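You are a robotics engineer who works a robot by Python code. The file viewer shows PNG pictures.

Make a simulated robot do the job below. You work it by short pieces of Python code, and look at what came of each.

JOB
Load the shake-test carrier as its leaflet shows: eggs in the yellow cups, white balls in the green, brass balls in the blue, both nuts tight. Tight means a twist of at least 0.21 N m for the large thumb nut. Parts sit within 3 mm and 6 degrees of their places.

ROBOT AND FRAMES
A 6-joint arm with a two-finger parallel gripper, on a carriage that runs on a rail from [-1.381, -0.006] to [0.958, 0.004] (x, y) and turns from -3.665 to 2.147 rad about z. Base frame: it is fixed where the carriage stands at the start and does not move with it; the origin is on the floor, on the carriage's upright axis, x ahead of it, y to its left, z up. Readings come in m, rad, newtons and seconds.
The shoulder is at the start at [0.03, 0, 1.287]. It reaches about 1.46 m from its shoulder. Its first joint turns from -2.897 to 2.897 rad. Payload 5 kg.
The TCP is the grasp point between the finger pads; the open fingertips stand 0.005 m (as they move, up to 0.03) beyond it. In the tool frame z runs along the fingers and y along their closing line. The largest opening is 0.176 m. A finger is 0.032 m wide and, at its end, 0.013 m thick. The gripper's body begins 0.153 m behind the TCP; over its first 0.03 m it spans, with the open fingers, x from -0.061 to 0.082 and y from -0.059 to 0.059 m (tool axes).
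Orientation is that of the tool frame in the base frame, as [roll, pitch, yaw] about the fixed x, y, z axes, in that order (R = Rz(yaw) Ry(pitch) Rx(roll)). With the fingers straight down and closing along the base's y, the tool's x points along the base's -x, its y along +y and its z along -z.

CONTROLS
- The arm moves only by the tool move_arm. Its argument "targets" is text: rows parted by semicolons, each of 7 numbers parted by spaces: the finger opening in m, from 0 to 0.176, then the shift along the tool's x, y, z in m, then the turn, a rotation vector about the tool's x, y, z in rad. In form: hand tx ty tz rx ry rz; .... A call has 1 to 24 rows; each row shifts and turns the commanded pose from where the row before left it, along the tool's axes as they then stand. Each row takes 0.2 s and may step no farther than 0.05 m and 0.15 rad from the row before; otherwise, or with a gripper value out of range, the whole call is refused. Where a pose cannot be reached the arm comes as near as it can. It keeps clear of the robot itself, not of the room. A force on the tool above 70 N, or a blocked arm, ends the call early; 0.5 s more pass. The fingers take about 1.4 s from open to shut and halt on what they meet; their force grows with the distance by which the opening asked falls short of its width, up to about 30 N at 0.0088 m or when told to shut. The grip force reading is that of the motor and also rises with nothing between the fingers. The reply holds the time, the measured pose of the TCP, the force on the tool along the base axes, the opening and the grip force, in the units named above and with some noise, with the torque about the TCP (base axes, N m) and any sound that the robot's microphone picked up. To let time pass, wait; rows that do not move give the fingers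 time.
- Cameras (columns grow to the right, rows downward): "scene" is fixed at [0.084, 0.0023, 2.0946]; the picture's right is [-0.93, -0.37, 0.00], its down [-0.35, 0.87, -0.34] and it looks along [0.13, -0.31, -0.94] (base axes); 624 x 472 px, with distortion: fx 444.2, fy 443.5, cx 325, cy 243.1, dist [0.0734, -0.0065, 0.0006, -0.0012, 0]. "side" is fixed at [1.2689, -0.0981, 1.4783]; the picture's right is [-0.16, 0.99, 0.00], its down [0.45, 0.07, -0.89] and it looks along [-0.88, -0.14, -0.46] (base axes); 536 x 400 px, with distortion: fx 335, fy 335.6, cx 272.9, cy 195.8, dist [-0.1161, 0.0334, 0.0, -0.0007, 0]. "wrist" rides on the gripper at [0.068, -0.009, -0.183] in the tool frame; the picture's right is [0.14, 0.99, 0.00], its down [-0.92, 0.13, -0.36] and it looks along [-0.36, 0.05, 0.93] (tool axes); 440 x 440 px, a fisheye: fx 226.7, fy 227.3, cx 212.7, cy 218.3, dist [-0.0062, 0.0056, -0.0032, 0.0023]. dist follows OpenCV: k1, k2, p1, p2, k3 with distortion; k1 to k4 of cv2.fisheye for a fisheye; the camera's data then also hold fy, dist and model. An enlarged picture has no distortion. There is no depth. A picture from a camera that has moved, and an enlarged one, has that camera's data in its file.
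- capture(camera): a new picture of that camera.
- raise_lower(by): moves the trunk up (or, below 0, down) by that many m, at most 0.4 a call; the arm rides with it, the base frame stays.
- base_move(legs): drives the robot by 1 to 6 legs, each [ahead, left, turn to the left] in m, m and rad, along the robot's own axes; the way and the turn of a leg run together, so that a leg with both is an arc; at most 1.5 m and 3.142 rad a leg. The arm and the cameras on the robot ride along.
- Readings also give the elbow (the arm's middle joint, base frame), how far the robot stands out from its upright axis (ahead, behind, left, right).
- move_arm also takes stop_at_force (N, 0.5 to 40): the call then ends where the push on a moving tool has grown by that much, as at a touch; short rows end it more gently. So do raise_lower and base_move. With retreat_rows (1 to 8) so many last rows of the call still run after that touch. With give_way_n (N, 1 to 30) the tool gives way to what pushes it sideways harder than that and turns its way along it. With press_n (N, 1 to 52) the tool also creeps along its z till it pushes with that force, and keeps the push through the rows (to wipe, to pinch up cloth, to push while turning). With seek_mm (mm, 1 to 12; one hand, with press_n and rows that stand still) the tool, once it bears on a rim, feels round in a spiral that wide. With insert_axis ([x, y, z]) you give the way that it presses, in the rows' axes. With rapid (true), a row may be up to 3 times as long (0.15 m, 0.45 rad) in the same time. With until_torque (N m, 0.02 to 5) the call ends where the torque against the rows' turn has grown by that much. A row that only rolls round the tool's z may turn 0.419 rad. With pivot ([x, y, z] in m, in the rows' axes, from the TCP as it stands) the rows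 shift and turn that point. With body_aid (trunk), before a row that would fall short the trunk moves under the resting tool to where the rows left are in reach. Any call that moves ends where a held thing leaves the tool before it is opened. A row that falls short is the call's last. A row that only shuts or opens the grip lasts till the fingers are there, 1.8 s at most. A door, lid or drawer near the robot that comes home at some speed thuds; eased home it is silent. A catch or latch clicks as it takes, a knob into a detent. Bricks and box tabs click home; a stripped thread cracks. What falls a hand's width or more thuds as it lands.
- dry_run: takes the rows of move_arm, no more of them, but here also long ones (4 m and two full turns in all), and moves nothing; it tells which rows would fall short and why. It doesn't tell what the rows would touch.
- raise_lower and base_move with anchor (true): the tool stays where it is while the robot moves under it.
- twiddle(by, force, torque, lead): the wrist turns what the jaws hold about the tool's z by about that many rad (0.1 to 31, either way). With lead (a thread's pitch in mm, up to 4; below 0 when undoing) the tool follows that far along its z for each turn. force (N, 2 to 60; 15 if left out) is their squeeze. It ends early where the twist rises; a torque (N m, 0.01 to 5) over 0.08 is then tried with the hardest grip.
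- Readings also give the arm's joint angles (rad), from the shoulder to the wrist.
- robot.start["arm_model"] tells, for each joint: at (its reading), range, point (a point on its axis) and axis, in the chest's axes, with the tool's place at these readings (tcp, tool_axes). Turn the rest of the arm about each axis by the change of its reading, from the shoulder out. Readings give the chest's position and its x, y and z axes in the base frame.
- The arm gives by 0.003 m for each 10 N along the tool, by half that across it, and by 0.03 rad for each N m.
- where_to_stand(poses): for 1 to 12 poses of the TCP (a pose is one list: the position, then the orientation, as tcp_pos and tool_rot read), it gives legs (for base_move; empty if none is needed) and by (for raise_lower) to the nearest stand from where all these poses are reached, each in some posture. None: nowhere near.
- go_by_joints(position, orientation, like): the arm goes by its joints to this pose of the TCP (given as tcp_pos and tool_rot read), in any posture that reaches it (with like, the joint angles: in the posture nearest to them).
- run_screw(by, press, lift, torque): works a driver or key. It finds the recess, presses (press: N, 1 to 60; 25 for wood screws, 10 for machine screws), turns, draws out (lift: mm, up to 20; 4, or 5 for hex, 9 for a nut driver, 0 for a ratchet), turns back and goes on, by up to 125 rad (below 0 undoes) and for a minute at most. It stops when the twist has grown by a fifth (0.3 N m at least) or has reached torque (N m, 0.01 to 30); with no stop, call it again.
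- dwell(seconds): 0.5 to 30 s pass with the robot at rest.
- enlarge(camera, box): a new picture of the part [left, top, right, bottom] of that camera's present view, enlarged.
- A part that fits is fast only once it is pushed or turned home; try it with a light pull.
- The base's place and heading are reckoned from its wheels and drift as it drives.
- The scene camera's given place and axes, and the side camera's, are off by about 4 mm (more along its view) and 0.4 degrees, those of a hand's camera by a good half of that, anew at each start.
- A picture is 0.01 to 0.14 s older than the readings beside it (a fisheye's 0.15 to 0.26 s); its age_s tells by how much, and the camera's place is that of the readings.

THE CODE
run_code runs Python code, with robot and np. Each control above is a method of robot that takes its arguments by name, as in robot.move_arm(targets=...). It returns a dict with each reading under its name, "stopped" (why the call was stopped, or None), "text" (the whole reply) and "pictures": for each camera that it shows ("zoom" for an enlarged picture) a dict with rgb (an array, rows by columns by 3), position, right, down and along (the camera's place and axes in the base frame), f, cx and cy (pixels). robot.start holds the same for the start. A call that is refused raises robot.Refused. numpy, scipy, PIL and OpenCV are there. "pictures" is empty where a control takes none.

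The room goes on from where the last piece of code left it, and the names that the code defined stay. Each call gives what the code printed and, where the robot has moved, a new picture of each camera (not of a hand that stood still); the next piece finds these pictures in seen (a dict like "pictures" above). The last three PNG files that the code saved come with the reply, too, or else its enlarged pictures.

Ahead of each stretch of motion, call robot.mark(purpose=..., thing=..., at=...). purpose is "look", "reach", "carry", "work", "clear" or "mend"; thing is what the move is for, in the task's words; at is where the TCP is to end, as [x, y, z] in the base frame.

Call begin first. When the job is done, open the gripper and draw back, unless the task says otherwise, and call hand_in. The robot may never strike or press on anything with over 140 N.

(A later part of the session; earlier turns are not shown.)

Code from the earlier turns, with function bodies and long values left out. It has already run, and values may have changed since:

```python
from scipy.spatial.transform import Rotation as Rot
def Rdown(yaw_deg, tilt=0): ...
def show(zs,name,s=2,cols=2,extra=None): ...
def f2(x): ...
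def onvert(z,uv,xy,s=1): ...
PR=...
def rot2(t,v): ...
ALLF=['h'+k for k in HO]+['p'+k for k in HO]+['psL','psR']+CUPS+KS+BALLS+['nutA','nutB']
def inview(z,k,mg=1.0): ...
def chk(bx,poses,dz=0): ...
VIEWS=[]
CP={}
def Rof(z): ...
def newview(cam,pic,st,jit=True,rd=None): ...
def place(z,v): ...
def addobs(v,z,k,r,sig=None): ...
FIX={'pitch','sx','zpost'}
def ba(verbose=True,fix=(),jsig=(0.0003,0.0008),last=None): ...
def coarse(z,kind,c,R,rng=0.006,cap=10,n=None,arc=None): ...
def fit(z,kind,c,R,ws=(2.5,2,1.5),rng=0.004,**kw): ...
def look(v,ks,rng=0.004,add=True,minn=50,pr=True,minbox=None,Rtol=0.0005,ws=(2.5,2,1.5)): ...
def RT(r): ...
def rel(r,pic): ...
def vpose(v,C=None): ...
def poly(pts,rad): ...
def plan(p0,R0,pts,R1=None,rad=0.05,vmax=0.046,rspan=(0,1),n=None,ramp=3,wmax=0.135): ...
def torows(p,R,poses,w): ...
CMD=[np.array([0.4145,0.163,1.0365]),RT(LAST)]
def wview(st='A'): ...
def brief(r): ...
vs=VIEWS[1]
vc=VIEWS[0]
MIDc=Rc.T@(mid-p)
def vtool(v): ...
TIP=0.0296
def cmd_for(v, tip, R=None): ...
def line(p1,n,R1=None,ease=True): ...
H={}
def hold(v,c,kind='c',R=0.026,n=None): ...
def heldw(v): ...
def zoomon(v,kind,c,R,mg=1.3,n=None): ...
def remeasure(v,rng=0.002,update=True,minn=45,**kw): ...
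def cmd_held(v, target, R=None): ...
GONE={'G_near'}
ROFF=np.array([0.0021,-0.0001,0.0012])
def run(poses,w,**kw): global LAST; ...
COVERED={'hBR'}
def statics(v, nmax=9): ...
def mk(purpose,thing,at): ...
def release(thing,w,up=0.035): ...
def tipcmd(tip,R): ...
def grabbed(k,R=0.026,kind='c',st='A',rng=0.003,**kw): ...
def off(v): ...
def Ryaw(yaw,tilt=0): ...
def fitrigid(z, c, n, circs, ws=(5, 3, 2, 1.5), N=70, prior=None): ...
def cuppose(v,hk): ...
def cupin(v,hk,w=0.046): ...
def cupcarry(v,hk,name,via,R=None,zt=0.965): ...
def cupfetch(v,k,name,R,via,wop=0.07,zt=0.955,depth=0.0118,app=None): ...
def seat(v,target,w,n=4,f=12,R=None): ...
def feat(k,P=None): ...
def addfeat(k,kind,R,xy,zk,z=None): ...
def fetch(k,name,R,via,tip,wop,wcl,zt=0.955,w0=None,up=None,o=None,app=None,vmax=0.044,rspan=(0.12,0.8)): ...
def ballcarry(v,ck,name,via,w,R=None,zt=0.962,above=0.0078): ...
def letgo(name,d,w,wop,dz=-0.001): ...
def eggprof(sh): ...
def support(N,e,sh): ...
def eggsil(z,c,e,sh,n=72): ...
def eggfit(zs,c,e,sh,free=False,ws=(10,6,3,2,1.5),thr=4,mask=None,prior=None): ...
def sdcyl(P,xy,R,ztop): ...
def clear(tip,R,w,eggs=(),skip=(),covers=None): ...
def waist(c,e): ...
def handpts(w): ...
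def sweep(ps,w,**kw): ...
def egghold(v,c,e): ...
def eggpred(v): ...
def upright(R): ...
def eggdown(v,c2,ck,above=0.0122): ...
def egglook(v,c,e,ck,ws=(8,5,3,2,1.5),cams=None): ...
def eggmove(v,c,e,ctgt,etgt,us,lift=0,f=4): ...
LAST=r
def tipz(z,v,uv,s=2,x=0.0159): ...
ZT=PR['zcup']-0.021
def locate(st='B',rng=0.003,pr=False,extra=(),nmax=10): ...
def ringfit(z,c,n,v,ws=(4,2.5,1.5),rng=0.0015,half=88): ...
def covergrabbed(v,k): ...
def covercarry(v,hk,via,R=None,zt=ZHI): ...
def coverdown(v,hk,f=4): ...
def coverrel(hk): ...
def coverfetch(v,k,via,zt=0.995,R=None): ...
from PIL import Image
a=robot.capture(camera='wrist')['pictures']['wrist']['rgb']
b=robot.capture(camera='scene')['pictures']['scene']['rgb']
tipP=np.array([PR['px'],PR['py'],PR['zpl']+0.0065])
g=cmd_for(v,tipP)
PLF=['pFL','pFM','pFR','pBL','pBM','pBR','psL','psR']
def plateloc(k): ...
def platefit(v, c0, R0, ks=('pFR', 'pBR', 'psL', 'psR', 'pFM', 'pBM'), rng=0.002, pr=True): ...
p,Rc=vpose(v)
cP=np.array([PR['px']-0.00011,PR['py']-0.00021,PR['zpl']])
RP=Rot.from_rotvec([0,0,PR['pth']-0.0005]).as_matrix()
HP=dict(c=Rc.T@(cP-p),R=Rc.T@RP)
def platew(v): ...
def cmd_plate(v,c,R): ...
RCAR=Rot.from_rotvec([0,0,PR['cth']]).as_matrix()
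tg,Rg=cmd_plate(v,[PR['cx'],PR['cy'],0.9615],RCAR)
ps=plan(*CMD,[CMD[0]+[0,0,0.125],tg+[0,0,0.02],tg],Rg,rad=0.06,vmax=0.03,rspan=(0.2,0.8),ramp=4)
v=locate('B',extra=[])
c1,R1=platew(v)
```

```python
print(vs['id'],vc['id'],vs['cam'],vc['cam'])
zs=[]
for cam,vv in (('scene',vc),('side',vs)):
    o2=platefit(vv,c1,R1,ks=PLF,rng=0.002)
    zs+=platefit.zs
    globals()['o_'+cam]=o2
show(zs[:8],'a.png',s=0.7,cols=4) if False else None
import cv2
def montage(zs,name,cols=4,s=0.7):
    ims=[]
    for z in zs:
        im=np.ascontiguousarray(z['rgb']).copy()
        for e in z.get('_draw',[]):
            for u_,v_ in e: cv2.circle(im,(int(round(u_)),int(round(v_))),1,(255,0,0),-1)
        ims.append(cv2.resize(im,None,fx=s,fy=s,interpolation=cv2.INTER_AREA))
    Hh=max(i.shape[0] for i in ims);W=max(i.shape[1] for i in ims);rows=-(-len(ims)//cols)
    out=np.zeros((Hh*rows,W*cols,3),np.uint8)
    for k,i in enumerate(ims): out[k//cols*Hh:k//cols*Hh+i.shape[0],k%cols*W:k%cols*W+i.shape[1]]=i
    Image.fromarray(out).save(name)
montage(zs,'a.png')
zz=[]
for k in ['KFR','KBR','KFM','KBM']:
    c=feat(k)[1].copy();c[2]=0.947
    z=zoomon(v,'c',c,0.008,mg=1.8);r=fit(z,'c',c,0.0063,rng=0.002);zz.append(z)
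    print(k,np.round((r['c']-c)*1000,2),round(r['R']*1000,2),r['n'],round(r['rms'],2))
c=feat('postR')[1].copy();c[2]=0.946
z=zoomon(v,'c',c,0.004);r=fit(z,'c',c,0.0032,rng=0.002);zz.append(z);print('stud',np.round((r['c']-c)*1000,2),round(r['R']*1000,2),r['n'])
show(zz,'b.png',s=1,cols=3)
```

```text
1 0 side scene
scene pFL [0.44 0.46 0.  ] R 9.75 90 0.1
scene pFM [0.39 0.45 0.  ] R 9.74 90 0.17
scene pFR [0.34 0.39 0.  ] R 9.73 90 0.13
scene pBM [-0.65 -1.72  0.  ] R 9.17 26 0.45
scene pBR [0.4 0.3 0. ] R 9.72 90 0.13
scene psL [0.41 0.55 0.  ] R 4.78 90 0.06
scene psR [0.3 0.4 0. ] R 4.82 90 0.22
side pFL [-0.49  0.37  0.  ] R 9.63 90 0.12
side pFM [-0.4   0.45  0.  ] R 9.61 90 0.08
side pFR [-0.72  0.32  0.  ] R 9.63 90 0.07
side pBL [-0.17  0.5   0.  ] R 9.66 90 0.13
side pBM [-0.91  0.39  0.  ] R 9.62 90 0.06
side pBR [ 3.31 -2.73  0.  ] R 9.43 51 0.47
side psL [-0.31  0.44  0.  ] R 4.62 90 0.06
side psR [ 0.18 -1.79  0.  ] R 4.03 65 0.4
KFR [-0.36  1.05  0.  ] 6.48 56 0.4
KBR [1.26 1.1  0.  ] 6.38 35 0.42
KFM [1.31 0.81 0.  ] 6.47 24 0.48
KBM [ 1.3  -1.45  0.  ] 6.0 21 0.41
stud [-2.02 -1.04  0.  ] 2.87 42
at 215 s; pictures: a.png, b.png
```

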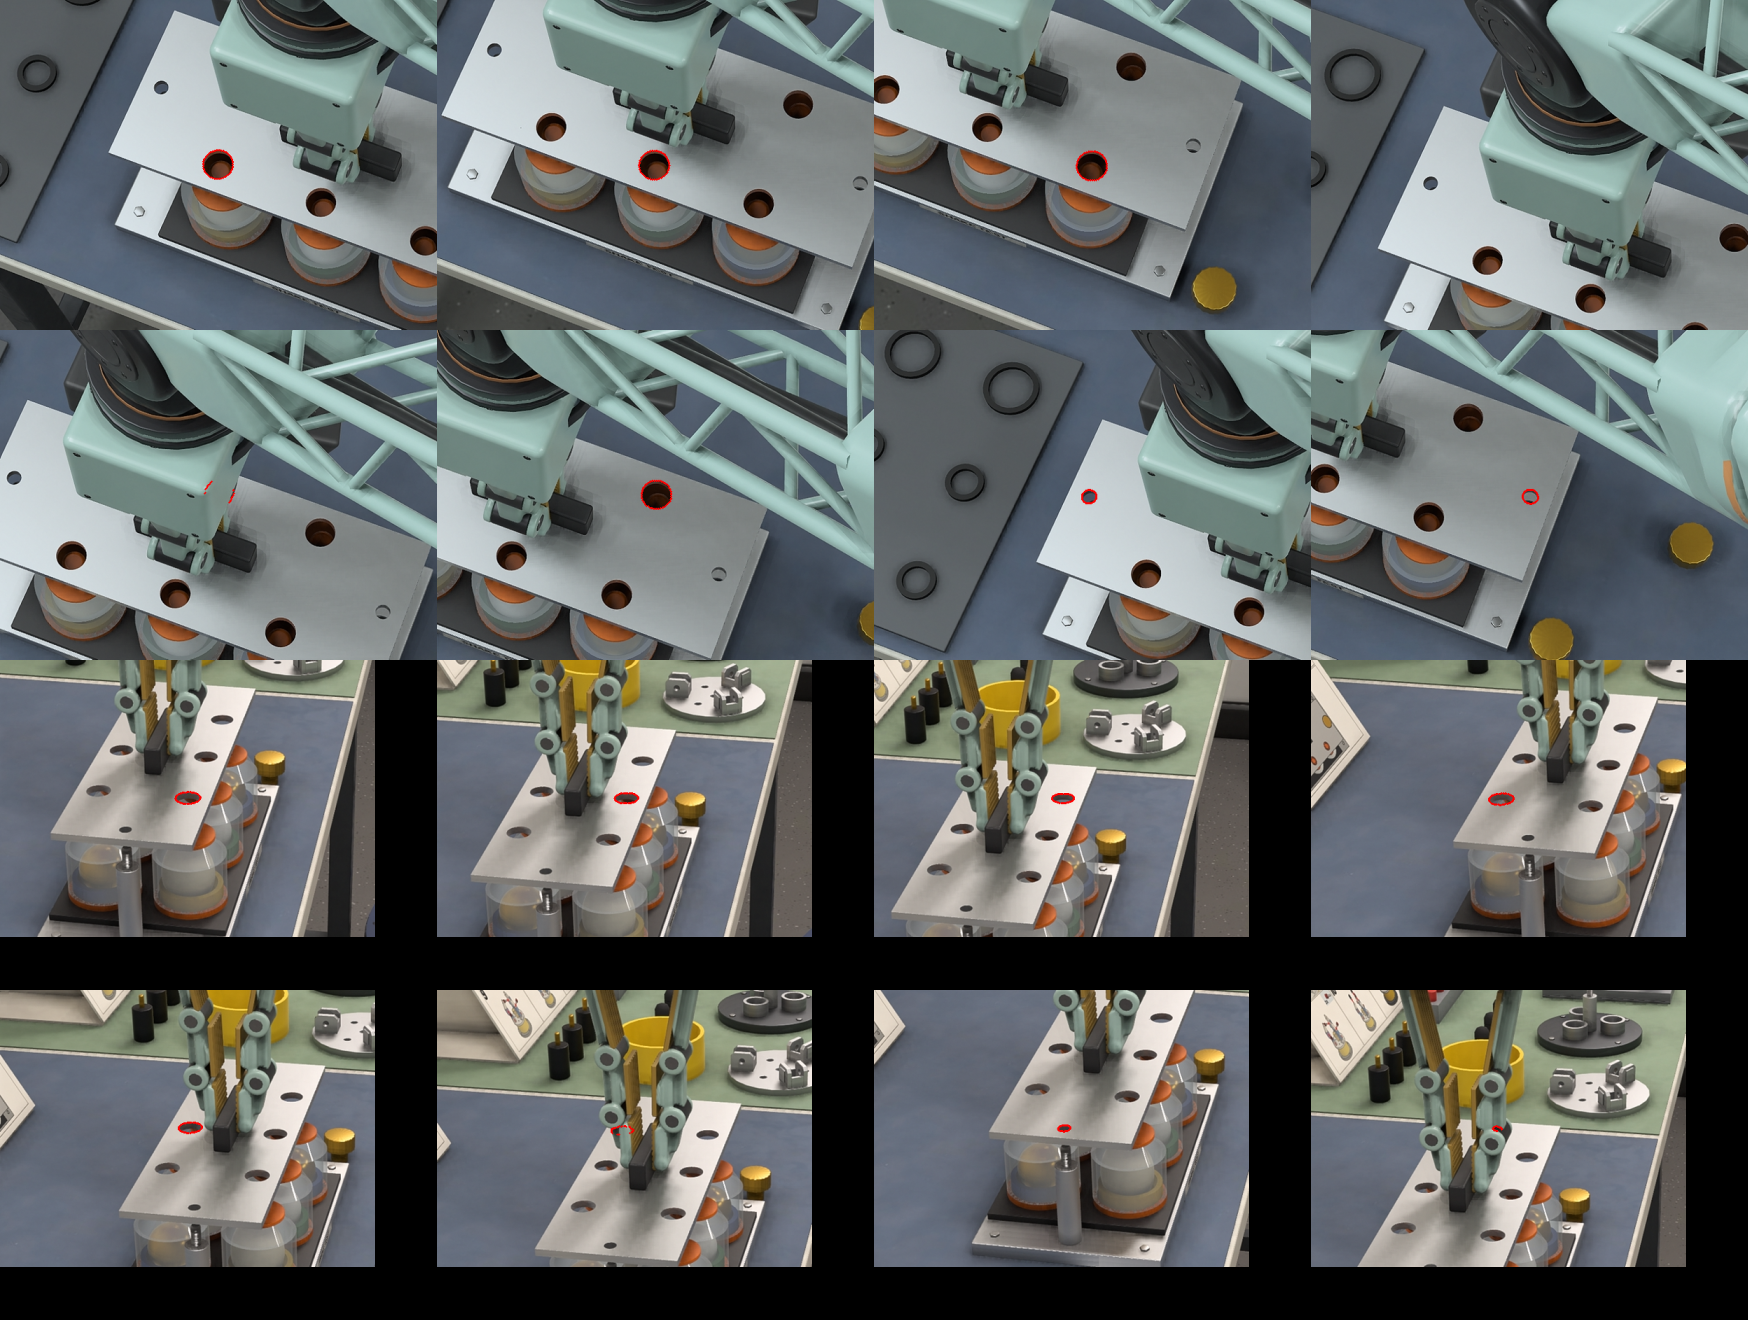

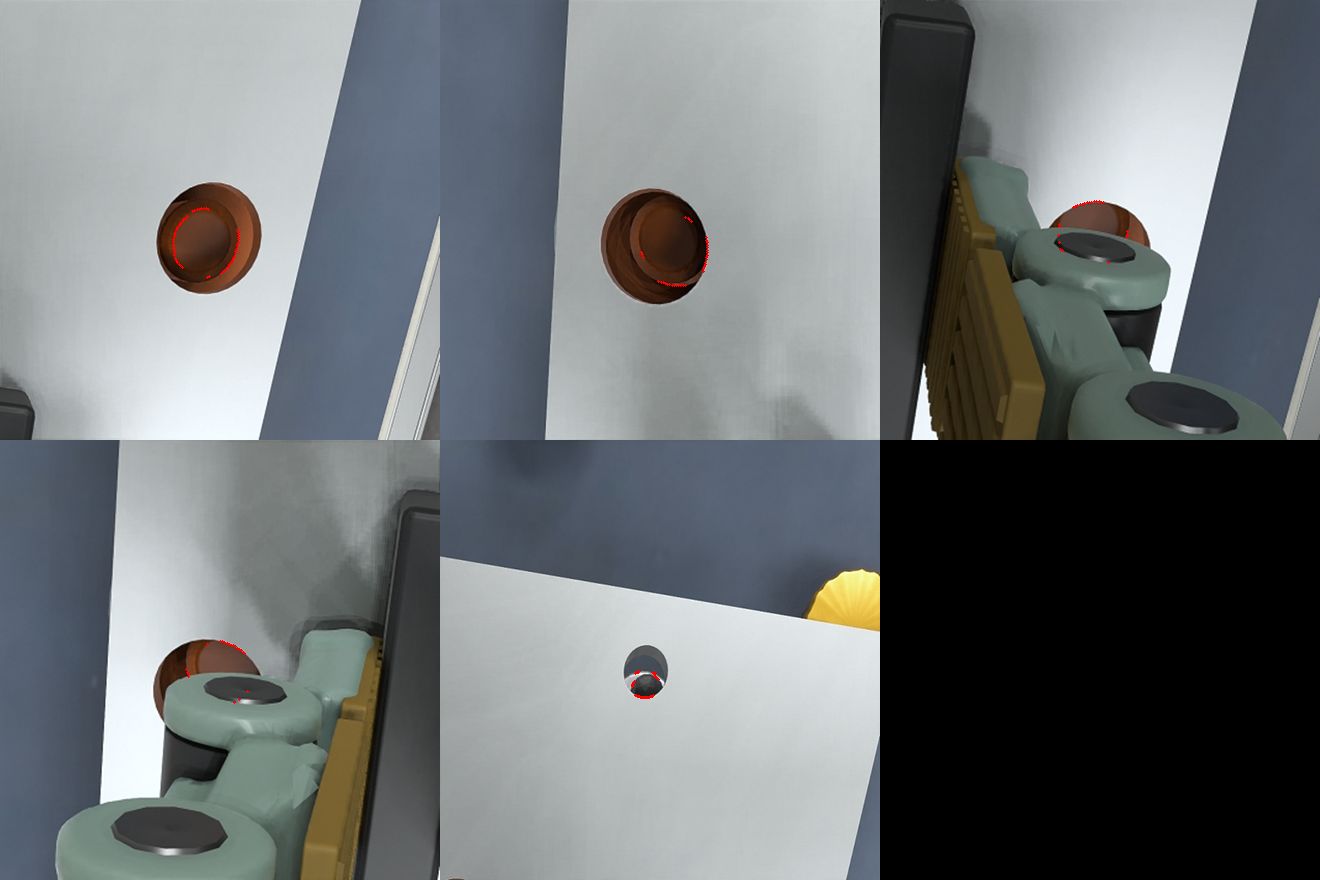

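```python
cm=c1+[0.00031,0.0006,0.0004]
D=Rot.from_rotvec([0.003,-0.001,-0.0044]).as_matrix()
Rg=D@CMD[1]
base=np.array([PR['cx']-0.0001,PR['cy'],cm[2]])+D@(CMD[0]-cm)
print(base-CMD[0])
mk('carry','top plate',base-[0,0,0.0275])
dz=np.cumsum([3,3,2,1.5,1.5,1.5,1.5,2,2.5,2.5,2.5,1.5,1,1,1,1,1])/1000
ps=[(base-[0,0,d],Rg) for d in dz]
r=run(ps,0.0,stop_at_force=3)
print(CMD[0]-base)
o2=platefit(vc,np.array([PR['cx'],PR['cy'],0.9345]),RCAR,ks=['psL','psR','pFL','pFM','pFR','pBR'],rng=0.001)
z1=platefit.zs[3]
o2=platefit(vs,np.array([PR['cx'],PR['cy'],0.9345]),RCAR,ks=['psL','pFL','pBL'],rng=0.001)
z2=platefit.zs[0]
show([z1,z2],'a.png',s=1.5)
```

```text
[-0.0005  0.0006  0.    ]
t 218.5 F [1.1, 0.0, -3.1] M [0.0, -0.04, 0.0] w 0.0143 gf 29.8
   > stopped in row 17: the force on the tool changed by as much as was asked; the commanded pose now lies on the row's line, as far along as the tool got
   read-cmd mm [2.1 0.2 2.4] mrad [ 4.6  7.  -1.9] q [0.412, 0.73, 0.0, 1.464, 0.005, 0.955, -0.419]
[ 0.     0.    -0.029]
scene psL [ 0.2  -0.39  0.  ] R 4.94 68 0.15
scene psR [0.15 0.31 0.  ] R 4.91 61 0.21
scene pFL [ 0.43 -0.31  0.  ] R 9.86 71 0.24
scene pFM [ 0.27 -0.12  0.  ] R 9.91 78 0.27
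scene pFR [0.32 0.34 0.  ] R 9.77 67 0.23
scene pBR [-0.09  0.19  0.  ] R 9.88 71 0.25
side psL [-0.92 -0.36  0.  ] R 4.82 69 0.26
side pFL [-0.91 -0.31  0.  ] R 9.73 65 0.12
side pBL [-1.28 -0.2   0.  ] R 9.75 65 0.13
at 219 s; pictures: scene, wrist, side, a.png
```

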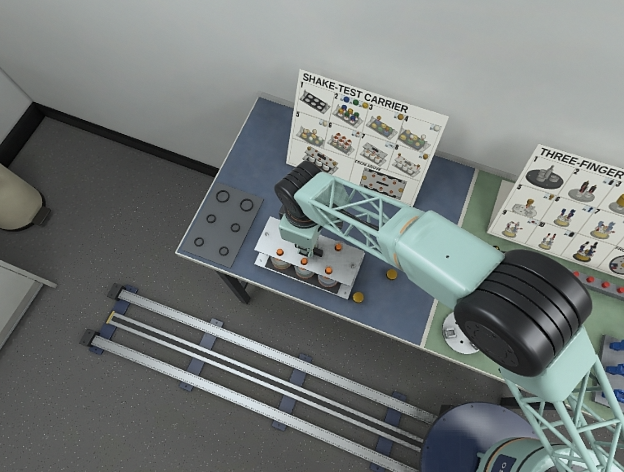

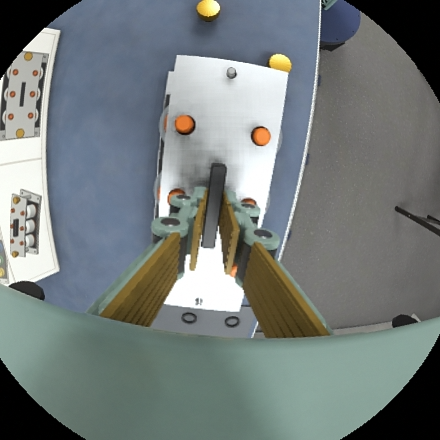

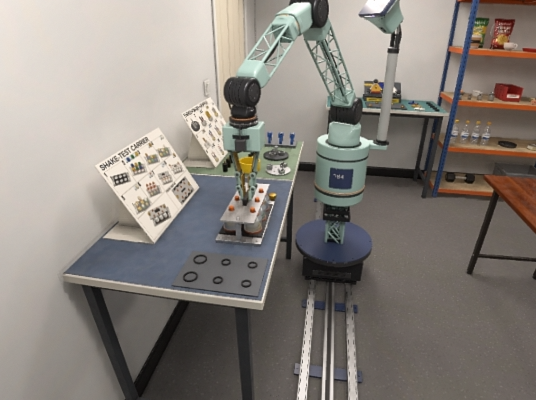

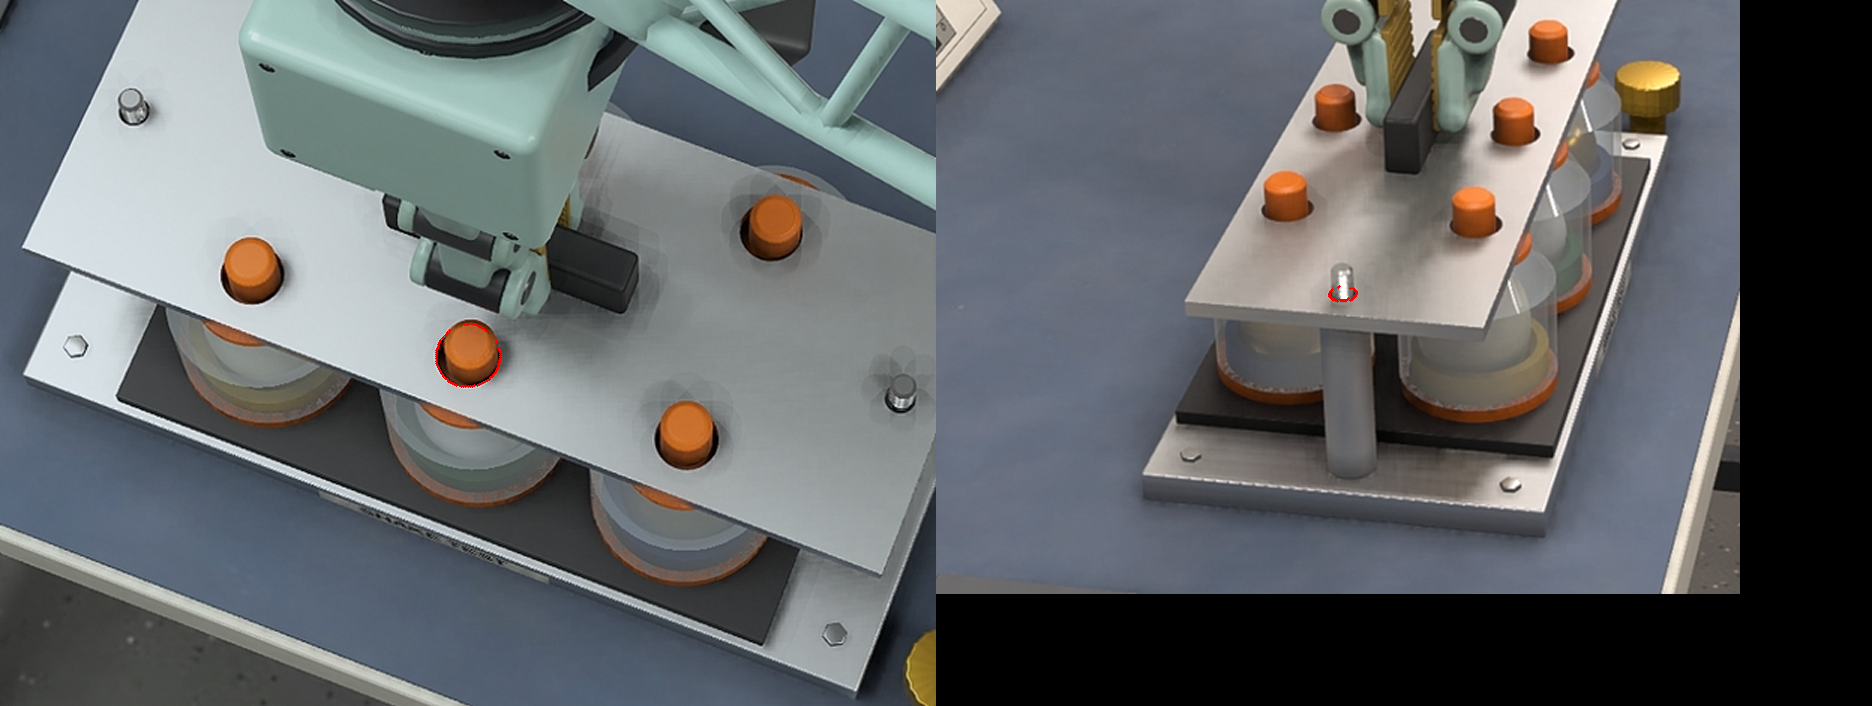

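```python
H.clear()
for k in ['KFL','KFM','KFR','KBL','KBM','KBR']: COVERED.add(k)
CMD[0]=CMD[0]+[0,0,0.0015]
mk('clear','top plate',CMD[0]+[0,0,0.04])
p0=CMD[0].copy()
r=run([(p0,CMD[1])]+[(p0+[0,0,d],CMD[1]) for d in (0.004,0.014,0.032)],0.021)
nB=feat('nutB')[1]
Rn=Rdown(180)
tipN=np.array([nB[0],nB[1],nB[2]-0.0165])
hov=tipcmd(tipN+[0,0,0.036],Rn)+[0.0007,-0.0003,0]
mk('reach','thumb nut',tipcmd(tipN,Rn))
ps=plan(*CMD,[CMD[0]+[0,0,0.025],np.r_[hov[0]-0.008,hov[1]+0.004,CMD[0][2]+0.025],hov],Rn,rad=0.04,vmax=0.035,ramp=2)
print(np.round([a-[0,0,TIP] for a,b in ps],3))
w=list(np.linspace(0.021,0.046,len(ps)))
w=[0.021]+[0.046]*(len(ps)-1)
r=run(ps+[ps[-1]]*2,w+[0.046]*2)
v=locate('B',pr=True)
show(locate.zs,'a.png',s=1.5)
```

```text
t 220.4 F [-0.1, 0.1, -0.5] M [0.0, -0.01, -0.03] w 0.0202 gf 0.0
   read-cmd mm [1.2 1.1 0.1] mrad [ 3.6  4.  -0.8] q [0.41, 0.702, 0.0, 1.445, 0.003, 0.998, -0.417]
[[ 0.266 -0.353  0.988]
 [ 0.237 -0.342  0.998]
 [ 0.205 -0.331  0.998]
 [ 0.174 -0.32   0.998]
 [ 0.143 -0.309  0.998]
 [ 0.112 -0.298  0.995]
 [ 0.095 -0.292  0.97 ]
 [ 0.096 -0.293  0.937]
 [ 0.098 -0.294  0.91 ]
 [ 0.099 -0.294  0.897]]
t 223.0 F [-1.0, 0.2, -0.9] M [0.01, -0.01, -0.01] w 0.0454 gf 0.0
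   > mean force: [-0.06, 0.08, -0.87]
   read-cmd mm [ 1.8 -0.4  2.9] mrad [6.6 5.  0.6] q [0.431, 0.557, 0.0, 1.958, 0.005, 0.634, -0.442]
wrist nutB [ 0.03 -0.31] R 14.26 54 0.48 BAD
wrist nutA [-0.35 -1.15] R 14.5 81 0.46 
view 77 ['nutA'] maxres 0.1 vis-cmd [-0.48  0.61  2.8 ] rot [7.9 5.1 1.3] jit [ 0.3  0.9 -0.3  0.2 -0.   0. ]
at 223 s; pictures: scene, wrist, side, a.png
```

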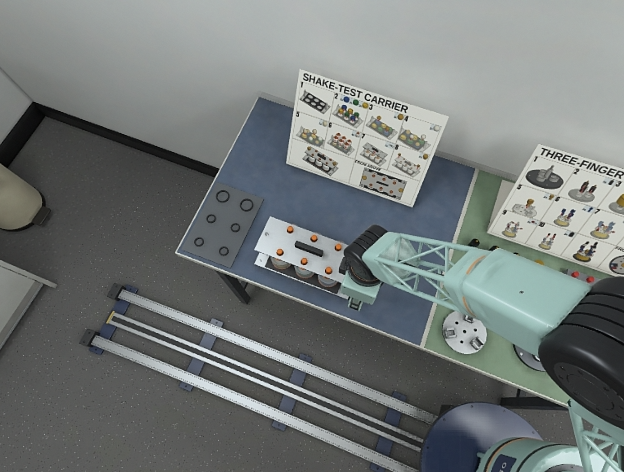

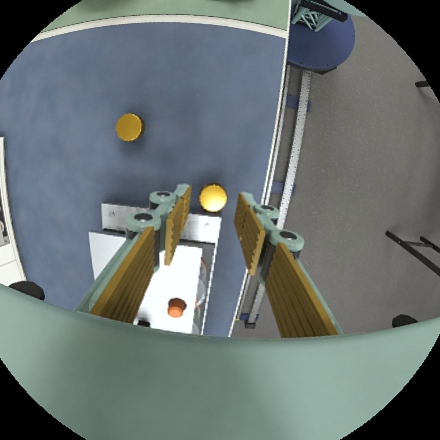

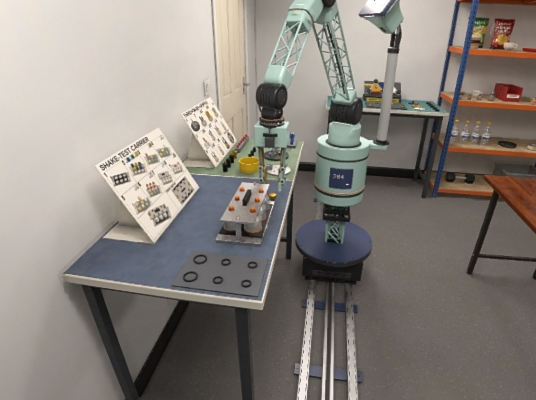

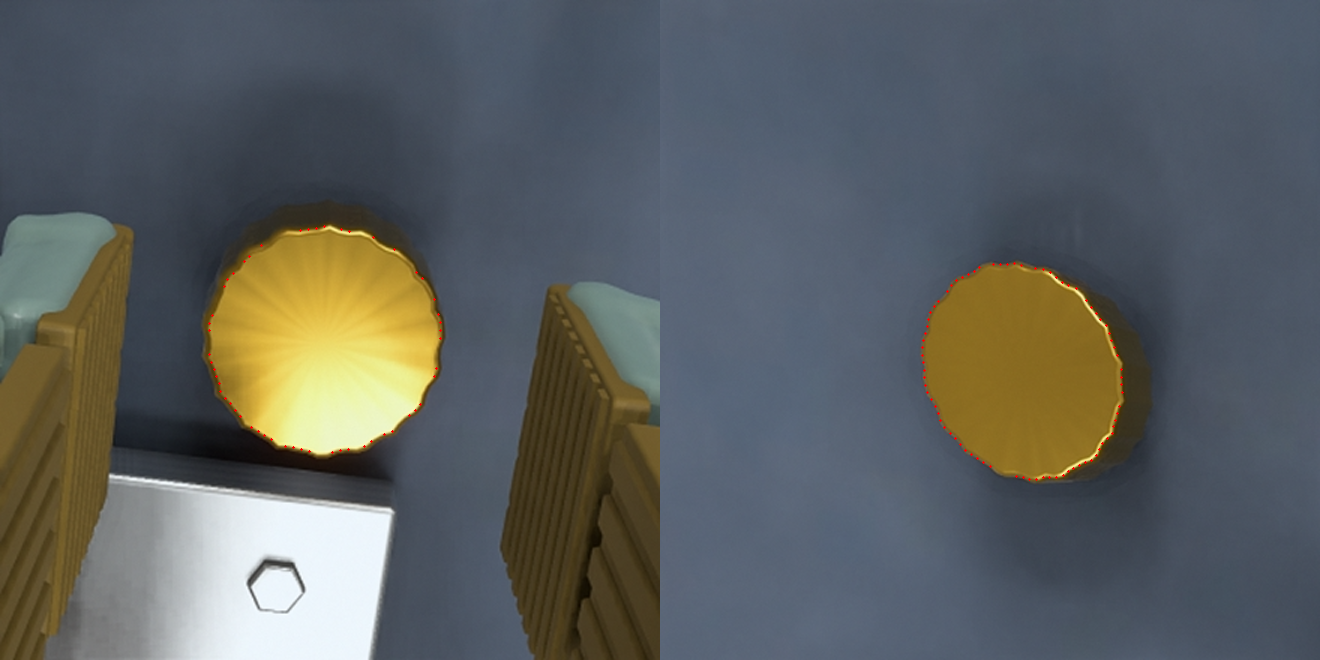

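```python
A=[];B=[];rowsinfo=[]
for vv in VIEWS:
    if vv['cam']!='wrist' or not vv.get('rd') or 'tcp_pos' not in vv['rd']: continue
    m,Rv=vtool(vv);rd=vv['rd'];Rr=RT(rd)
    if 'cmd' not in rd: continue
    c0,R0=rd['cmd']
    e=m-(np.array(rd['tcp_pos'])+Rr[:,2]*TIP)
    yaw=np.degrees(np.arctan2(Rr[1,0],Rr[0,0]))%360
    rowsinfo.append((vv['id'],vv['st'],round(yaw),np.round(e*1000,1)))
    s=vv['st']=='B'
    A.append(np.c_[np.eye(3)*(not s),np.eye(3)*s,Rr[:,:2]]);B.append(e)
A=np.vstack(A);B=np.concatenate(B);x=np.linalg.lstsq(A,B,rcond=None)[0]
res=B-A@x;print(np.round(x*1000,2),res.std()*1000,np.round(np.sqrt(np.diag(np.linalg.inv(A.T@A)))*res.std()*1000,2))
import collections
print(collections.Counter((b,int(round(c/15)*15)) for a,b,c,d in rowsinfo))
print(ROFF,CP['wrist'],MIDc)
print(LAST['text'])
z=zoomon(v,'c',feat('nutB')[1],0.015)
for R_ in (0.014,0.0145):
    r=fit(z,'c',feat('nutB')[1],R_,ws=(5,4,3),rng=0.002);print(r['c'],r['R'],r['n'],r['rms'])
print(feat('nutB'),feat('nutA'))
```

```text
[ 0.23 -0.51  1.58  0.18 -0.88  1.27 -0.23  0.11] 0.8382198242563611 [0.21 0.18 0.12 0.24 0.22 0.17 0.17 0.2 ]
Counter({('A', 90): 28, ('B', 90): 20, ('A', 45): 16, ('B', 180): 4, ('A', 135): 3, ('A', 75): 3, ('A', 180): 1})
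[ 0.0021 -0.0001  0.0012] [ 0.0004  0.0006  0.0018  0.003  -0.0026  0.0014] [ 0.0006 -0.0131  0.2197]
time_s: 223.0
tcp_pos: [0.0991, -0.2948, 0.9283]
tool_rot: [3.135, -0.005, -3.141]
force: [-1.0, 0.2, -0.9]
mean force: [-0.06, 0.08, -0.87]
moment: [0.01, -0.01, -0.01]
gripper_width: 0.0454
gripper_force: 0.0
joint angles: [0.431, 0.557, 0.0, 1.958, 0.005, 0.634, -0.442]
elbow: [-0.1826, -0.1638, 1.6153]
joints allow a turn about the tool's z of: [3.316, -2.443]
trunk travel left (down, up): [-0.054, 0.296]
robot x, y, heading: [-0.561, -0.0004, -0.008]
stands out: [1.748, 1.054, 0.296, 0.355]
chest position: [-0.5582, -0.0028, 1.0868]
chest axes: [[1.0, -0.0042, 0.0], [0.0042, 1.0, 0.0], [0.0, 0.0, 1.0]]
[ 0.0991 -0.2936  0.8775] 0.014218992579705709 46 0.4631110664469459
[ 0.0991 -0.2936  0.8775] 0.014219031141027674 45 0.4485105276501045
('c', array([ 0.0988, -0.2942,  0.8775]), 0.0145) ('c', array([ 0.0328, -0.3925,  0.8775]), 0.0145)
at 223 s; pictures: 976_zoom.png
```

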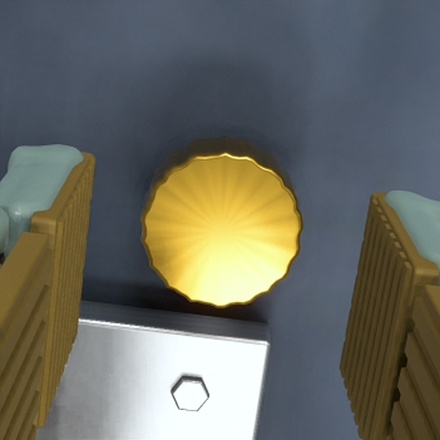

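```python
m,Rv=vtool(v)
CMD[1]=Rot.from_rotvec([0.006,0.004,0.0005]).as_matrix()@CMD[1];CMD[0]=m-CMD[1][:,2]*TIP-[0,0,0.0003]
v['rd']['cmd']=[CMD[0].copy(),CMD[1].copy()]
nBc=np.array([0.0991,-0.2936,0.8775])
g=cmd_for(v,nBc-[0,0,0.0165],Rn)
mk('reach','thumb nut',g)
ps=line(g,4,Rn)
r=run(ps+[ps[-1]]*3,[0.046,0.043,0.04,0.04,0.04,0.0,0.0])
GONE.add('nutB');H.update(tmp=1)
v=locate('B',pr=True)
m,Rv=vtool(v)
z=zoomon(v,'c',nBc,0.015);r=fit(z,'c',nBc,0.0143,ws=(5,4,3),rng=0.002)
print(r['c'],r['R'],r['n'],'in tool',Rv.T@(r['c']-m)*1000)
show([z],'a.png',s=2)
```

```text
t 225.1 F [0.3, 0.1, -0.5] M [0.0, -0.01, -0.01] w 0.0295 gf 29.9
   > mean force: [0.03, -0.09, -0.02]
   read-cmd mm [ 1.2  0.7 -0.9] mrad [-0.6  3.  -2.6] q [0.429, 0.602, 0.0, 1.983, -0.003, 0.56, -0.429]
wrist nutA [-1.6  -0.65] R 14.4 75 0.47 
view 78 ['nutA'] maxres 0.1 vis-cmd [-0.19 -0.84 -1.19] rot [ 0.1  2.9 -0.2] jit [ 1.4  0.5 -0.2  0.1 -0.2  0.1]
[ 0.0985 -0.2947  0.8775] 0.013953487711430106 40 in tool [  0.4822  -0.241  -17.9895]
at 225 s; pictures: scene, wrist, side, a.png
```

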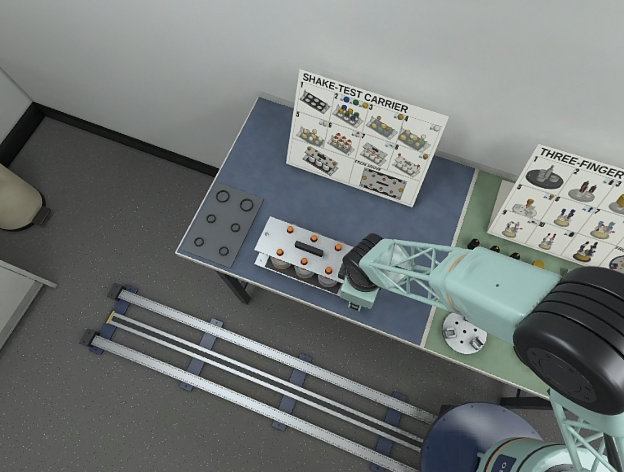

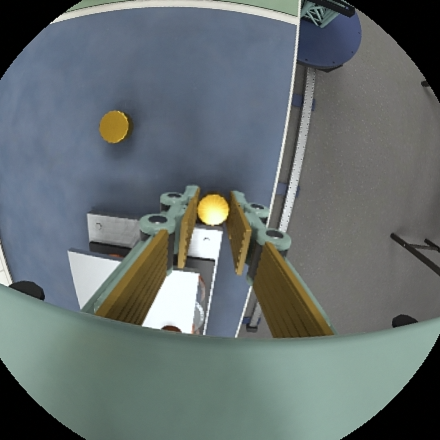

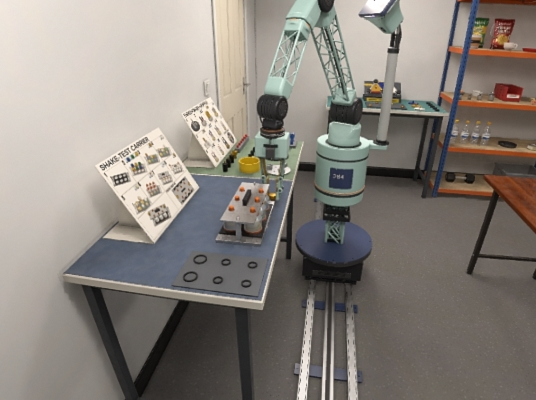

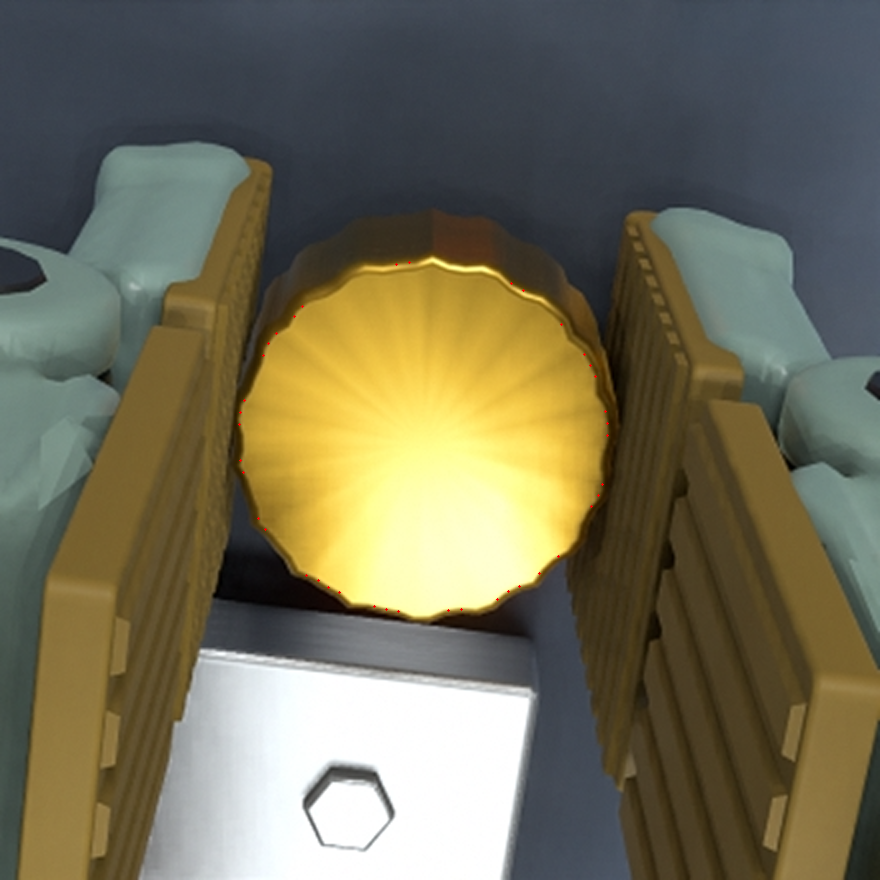

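```python
hold(v,r['c'],'c',0.0143)
vN=v
cT=np.array([PR['cx'],PR['cy'],0.9351])
oa=platefit(vc,cT,RCAR,ks=['psL','pFL','pFM','pFR','pBL','pBM','pBR'],rng=0.001);za=platefit.zs
ob=platefit(vs,cT,RCAR,ks=['psL','psR','pFL','pFM','pFR','pBL','pBM','pBR'],rng=0.001);zb=platefit.zs
show([za[2],zb[1]],'a.png',s=1.6)
print(FIX)
```

```text
scene psL [ 1.44 -1.    0.  ] R 5.16 56 0.43
scene pFL [ 0.28 -0.13  0.  ] R 9.85 73 0.26
scene pFM [0.19 0.08 0.  ] R 9.89 78 0.29
scene pFR [0.35 0.42 0.  ] R 9.84 73 0.3
scene pBL [ 0.01 -0.15  0.  ] R 9.84 66 0.15
scene pBM [-0.09  0.08  0.  ] R 9.85 69 0.26
scene pBR [-0.17  0.48  0.  ] R 9.83 66 0.22
side psL [ 0.15 -0.08  0.  ] R 4.84 68 0.24
side psR [-0.02  0.69  0.  ] R 4.74 80 0.31
side pFL [ 0.19 -0.05  0.  ] R 9.74 65 0.13
side pFM [0.22 0.22 0.  ] R 9.7 65 0.15
side pFR [0.17 0.84 0.  ] R 9.67 65 0.15
side pBL [-0.01  0.14  0.  ] R 9.68 65 0.15
side pBM [-0.03  0.41  0.  ] R 9.67 64 0.11
side pBR [-0.47  0.66  0.  ] R 9.66 65 0.16
{'zpost', 'sx', 'pitch'}
at 225 s; pictures: a.png
```

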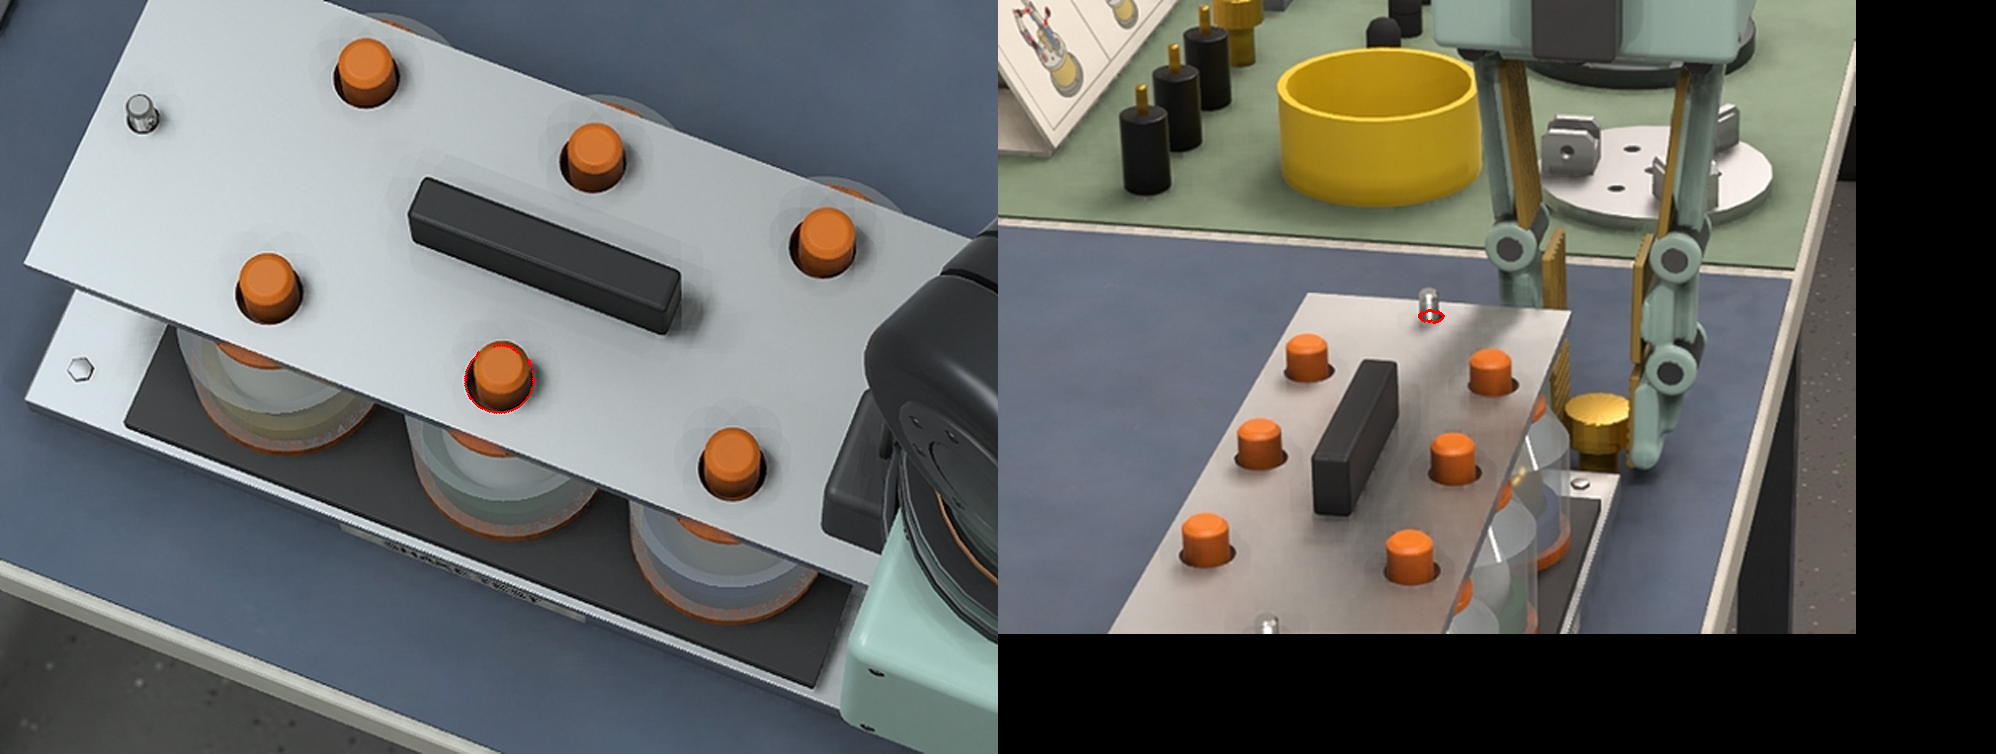

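```python
cQ=cT+[0.0001,0.0002,0];RQ=Rot.from_rotvec([0,0,PR['cth']-0.0042]).as_matrix()
for k in ['FL','FM','FR','BL','BM','BR']:
    c=cQ+RQ@plateloc('p'+k);addfeat('Q'+k,'c',0.00978,c,'zQ',0.9351);FIX.update({'Q'+k+'x','Q'+k+'y','zQ'})
sR=feat('postR')[1].copy();sL=feat('postL')[1].copy();print(sR,sL,ZT)
NH=0.8775-0.8498
R1n=Rdown(285)
tg=cmd_held(vN,np.r_[sR[:2],0.946+0.005+NH],R1n)
mk('carry','thumb nut',tg-[0,0,0.008])
ps1=plan(*CMD,[CMD[0]+[0,0,0.112],tg+[0,0,0.011],tg],None,rad=0.025,vmax=0.03,ramp=2)
# lift briskly, then swing over while winding the wrist back
p0=CMD[0].copy();up=[(p0+[0,0,d],CMD[1]) for d in (0.008,0.03,0.058)]
ps2=plan(p0+[0,0,0.058],CMD[1],[p0+[0,0,0.112],tg+[0,0,0.011],tg],R1n,rad=0.025,vmax=0.03,rspan=(0.1,1.0),ramp=1,wmax=0.147)
ps=up+ps2
for a,b in ps: print(np.round(a-[0,0,TIP],3),round(np.degrees(np.arctan2(b[1,0],b[0,0]))%360))
print(robot.dry_run(targets=torows(*CMD,ps[:24],0.0))['text'])
```

```text
[ 0.1421 -0.3552  0.929 ] [ 0.3981 -0.3539  0.929 ] 0.850810132825489
[ 0.099 -0.294  0.869] 180
[ 0.099 -0.294  0.891] 180
[ 0.099 -0.294  0.919] 180
[ 0.099 -0.294  0.926] 180
[ 0.099 -0.294  0.933] 181
[ 0.099 -0.294  0.94 ] 185
[ 0.099 -0.294  0.947] 190
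[ 0.099 -0.294  0.954] 196
[ 0.1   -0.296  0.961] 203
[ 0.103 -0.299  0.966] 211
[ 0.106 -0.303  0.97 ] 218
[ 0.11  -0.309  0.972] 227
[ 0.114 -0.315  0.973] 235
[ 0.118 -0.321  0.973] 243
[ 0.122 -0.326  0.973] 251
[ 0.125 -0.332  0.973] 259
[ 0.129 -0.338  0.973] 266
[ 0.133 -0.344  0.972] 272
[ 0.137 -0.35   0.97 ] 278
[ 0.14  -0.354  0.966] 283
[ 0.141 -0.355  0.962] 285
every row is in reach
at 225 s; pictures: scene, wrist, side
```

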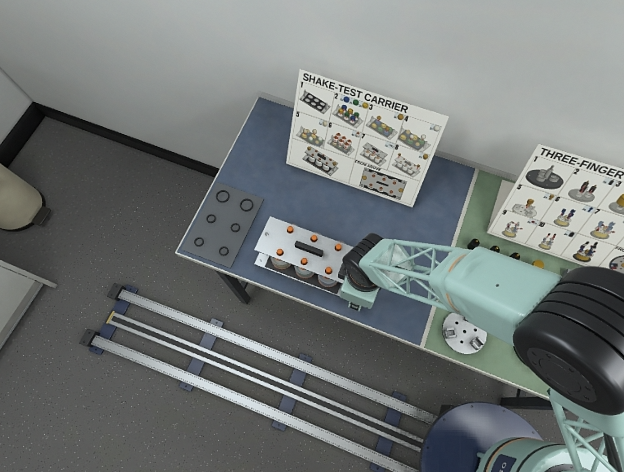

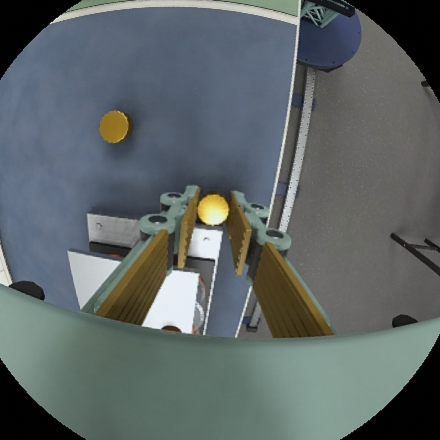

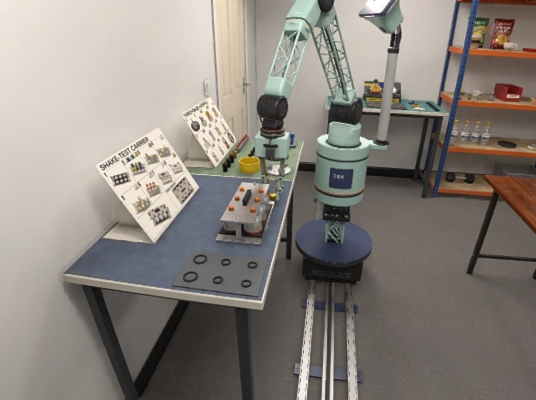

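```python
r=run(ps+[ps[-1]]*2,0.0)
v=locate('B',pr=True)
zs=locate.zs
c,n=heldw(v);print('nut top',c,'offset from stud',(c-sR)[:2]*1000,n)
cc=remeasure(v,update=False,ws=(5,4,3))
za=zoomon(vs,'c',c-[0,0,0.02],0.015);zb=zoomon(vc,'c',c,0.015)
montage([za,zb,remeasure.z]+zs[:3],'a.png',cols=3,s=1)
```

```text
t 229.8 F [-0.2, 0.2, -0.5] M [-0.02, 0.03, -0.03] w 0.0295 gf 29.6
   > mean force: [-0.36, -0.27, -0.69]
   read-cmd mm [ 1.6  1.3 -0.5] mrad [-4.7 -1.9 -2. ] q [0.478, 0.56, 0.0, 1.772, -0.005, 0.808, -2.309]
wrist QBR [0.16 1.24] R 9.8 90 0.09 
wrist QFR [-0.29  1.16] R 9.84 44 0.23 BAD
wrist QBM [-0.1  1.6] R 9.8 68 0.18 
wrist QFM [-0.54  1.39] R 9.79 65 0.17 
wrist nutA [0.17 0.33] R 14.19 71 0.47 
wrist QBL [-0.47  1.91] R 9.75 65 0.11 
wrist QFL [-0.9   1.63] R 9.75 63 0.08 
view 79 ['QBR', 'QBM', 'QFM', 'nutA', 'QBL', 'QFL'] maxres 0.9 vis-cmd [-0.32 -1.03 -0.46] rot [-4.5  0.6 -4.2] jit [-0.1 -1.3  0.4  0.3 -0.4 -2.8]
nut top [ 0.1409 -0.3563  0.9794] offset from stud [-1.1559 -1.0383] [0.0013 0.0016 1.    ]
held shift mm [-0.08  0.23  0.  ] R 14.27 37 0.42 axis [0.0013 0.0016 1.    ]
at 230 s; pictures: scene, wrist, side, a.png
```

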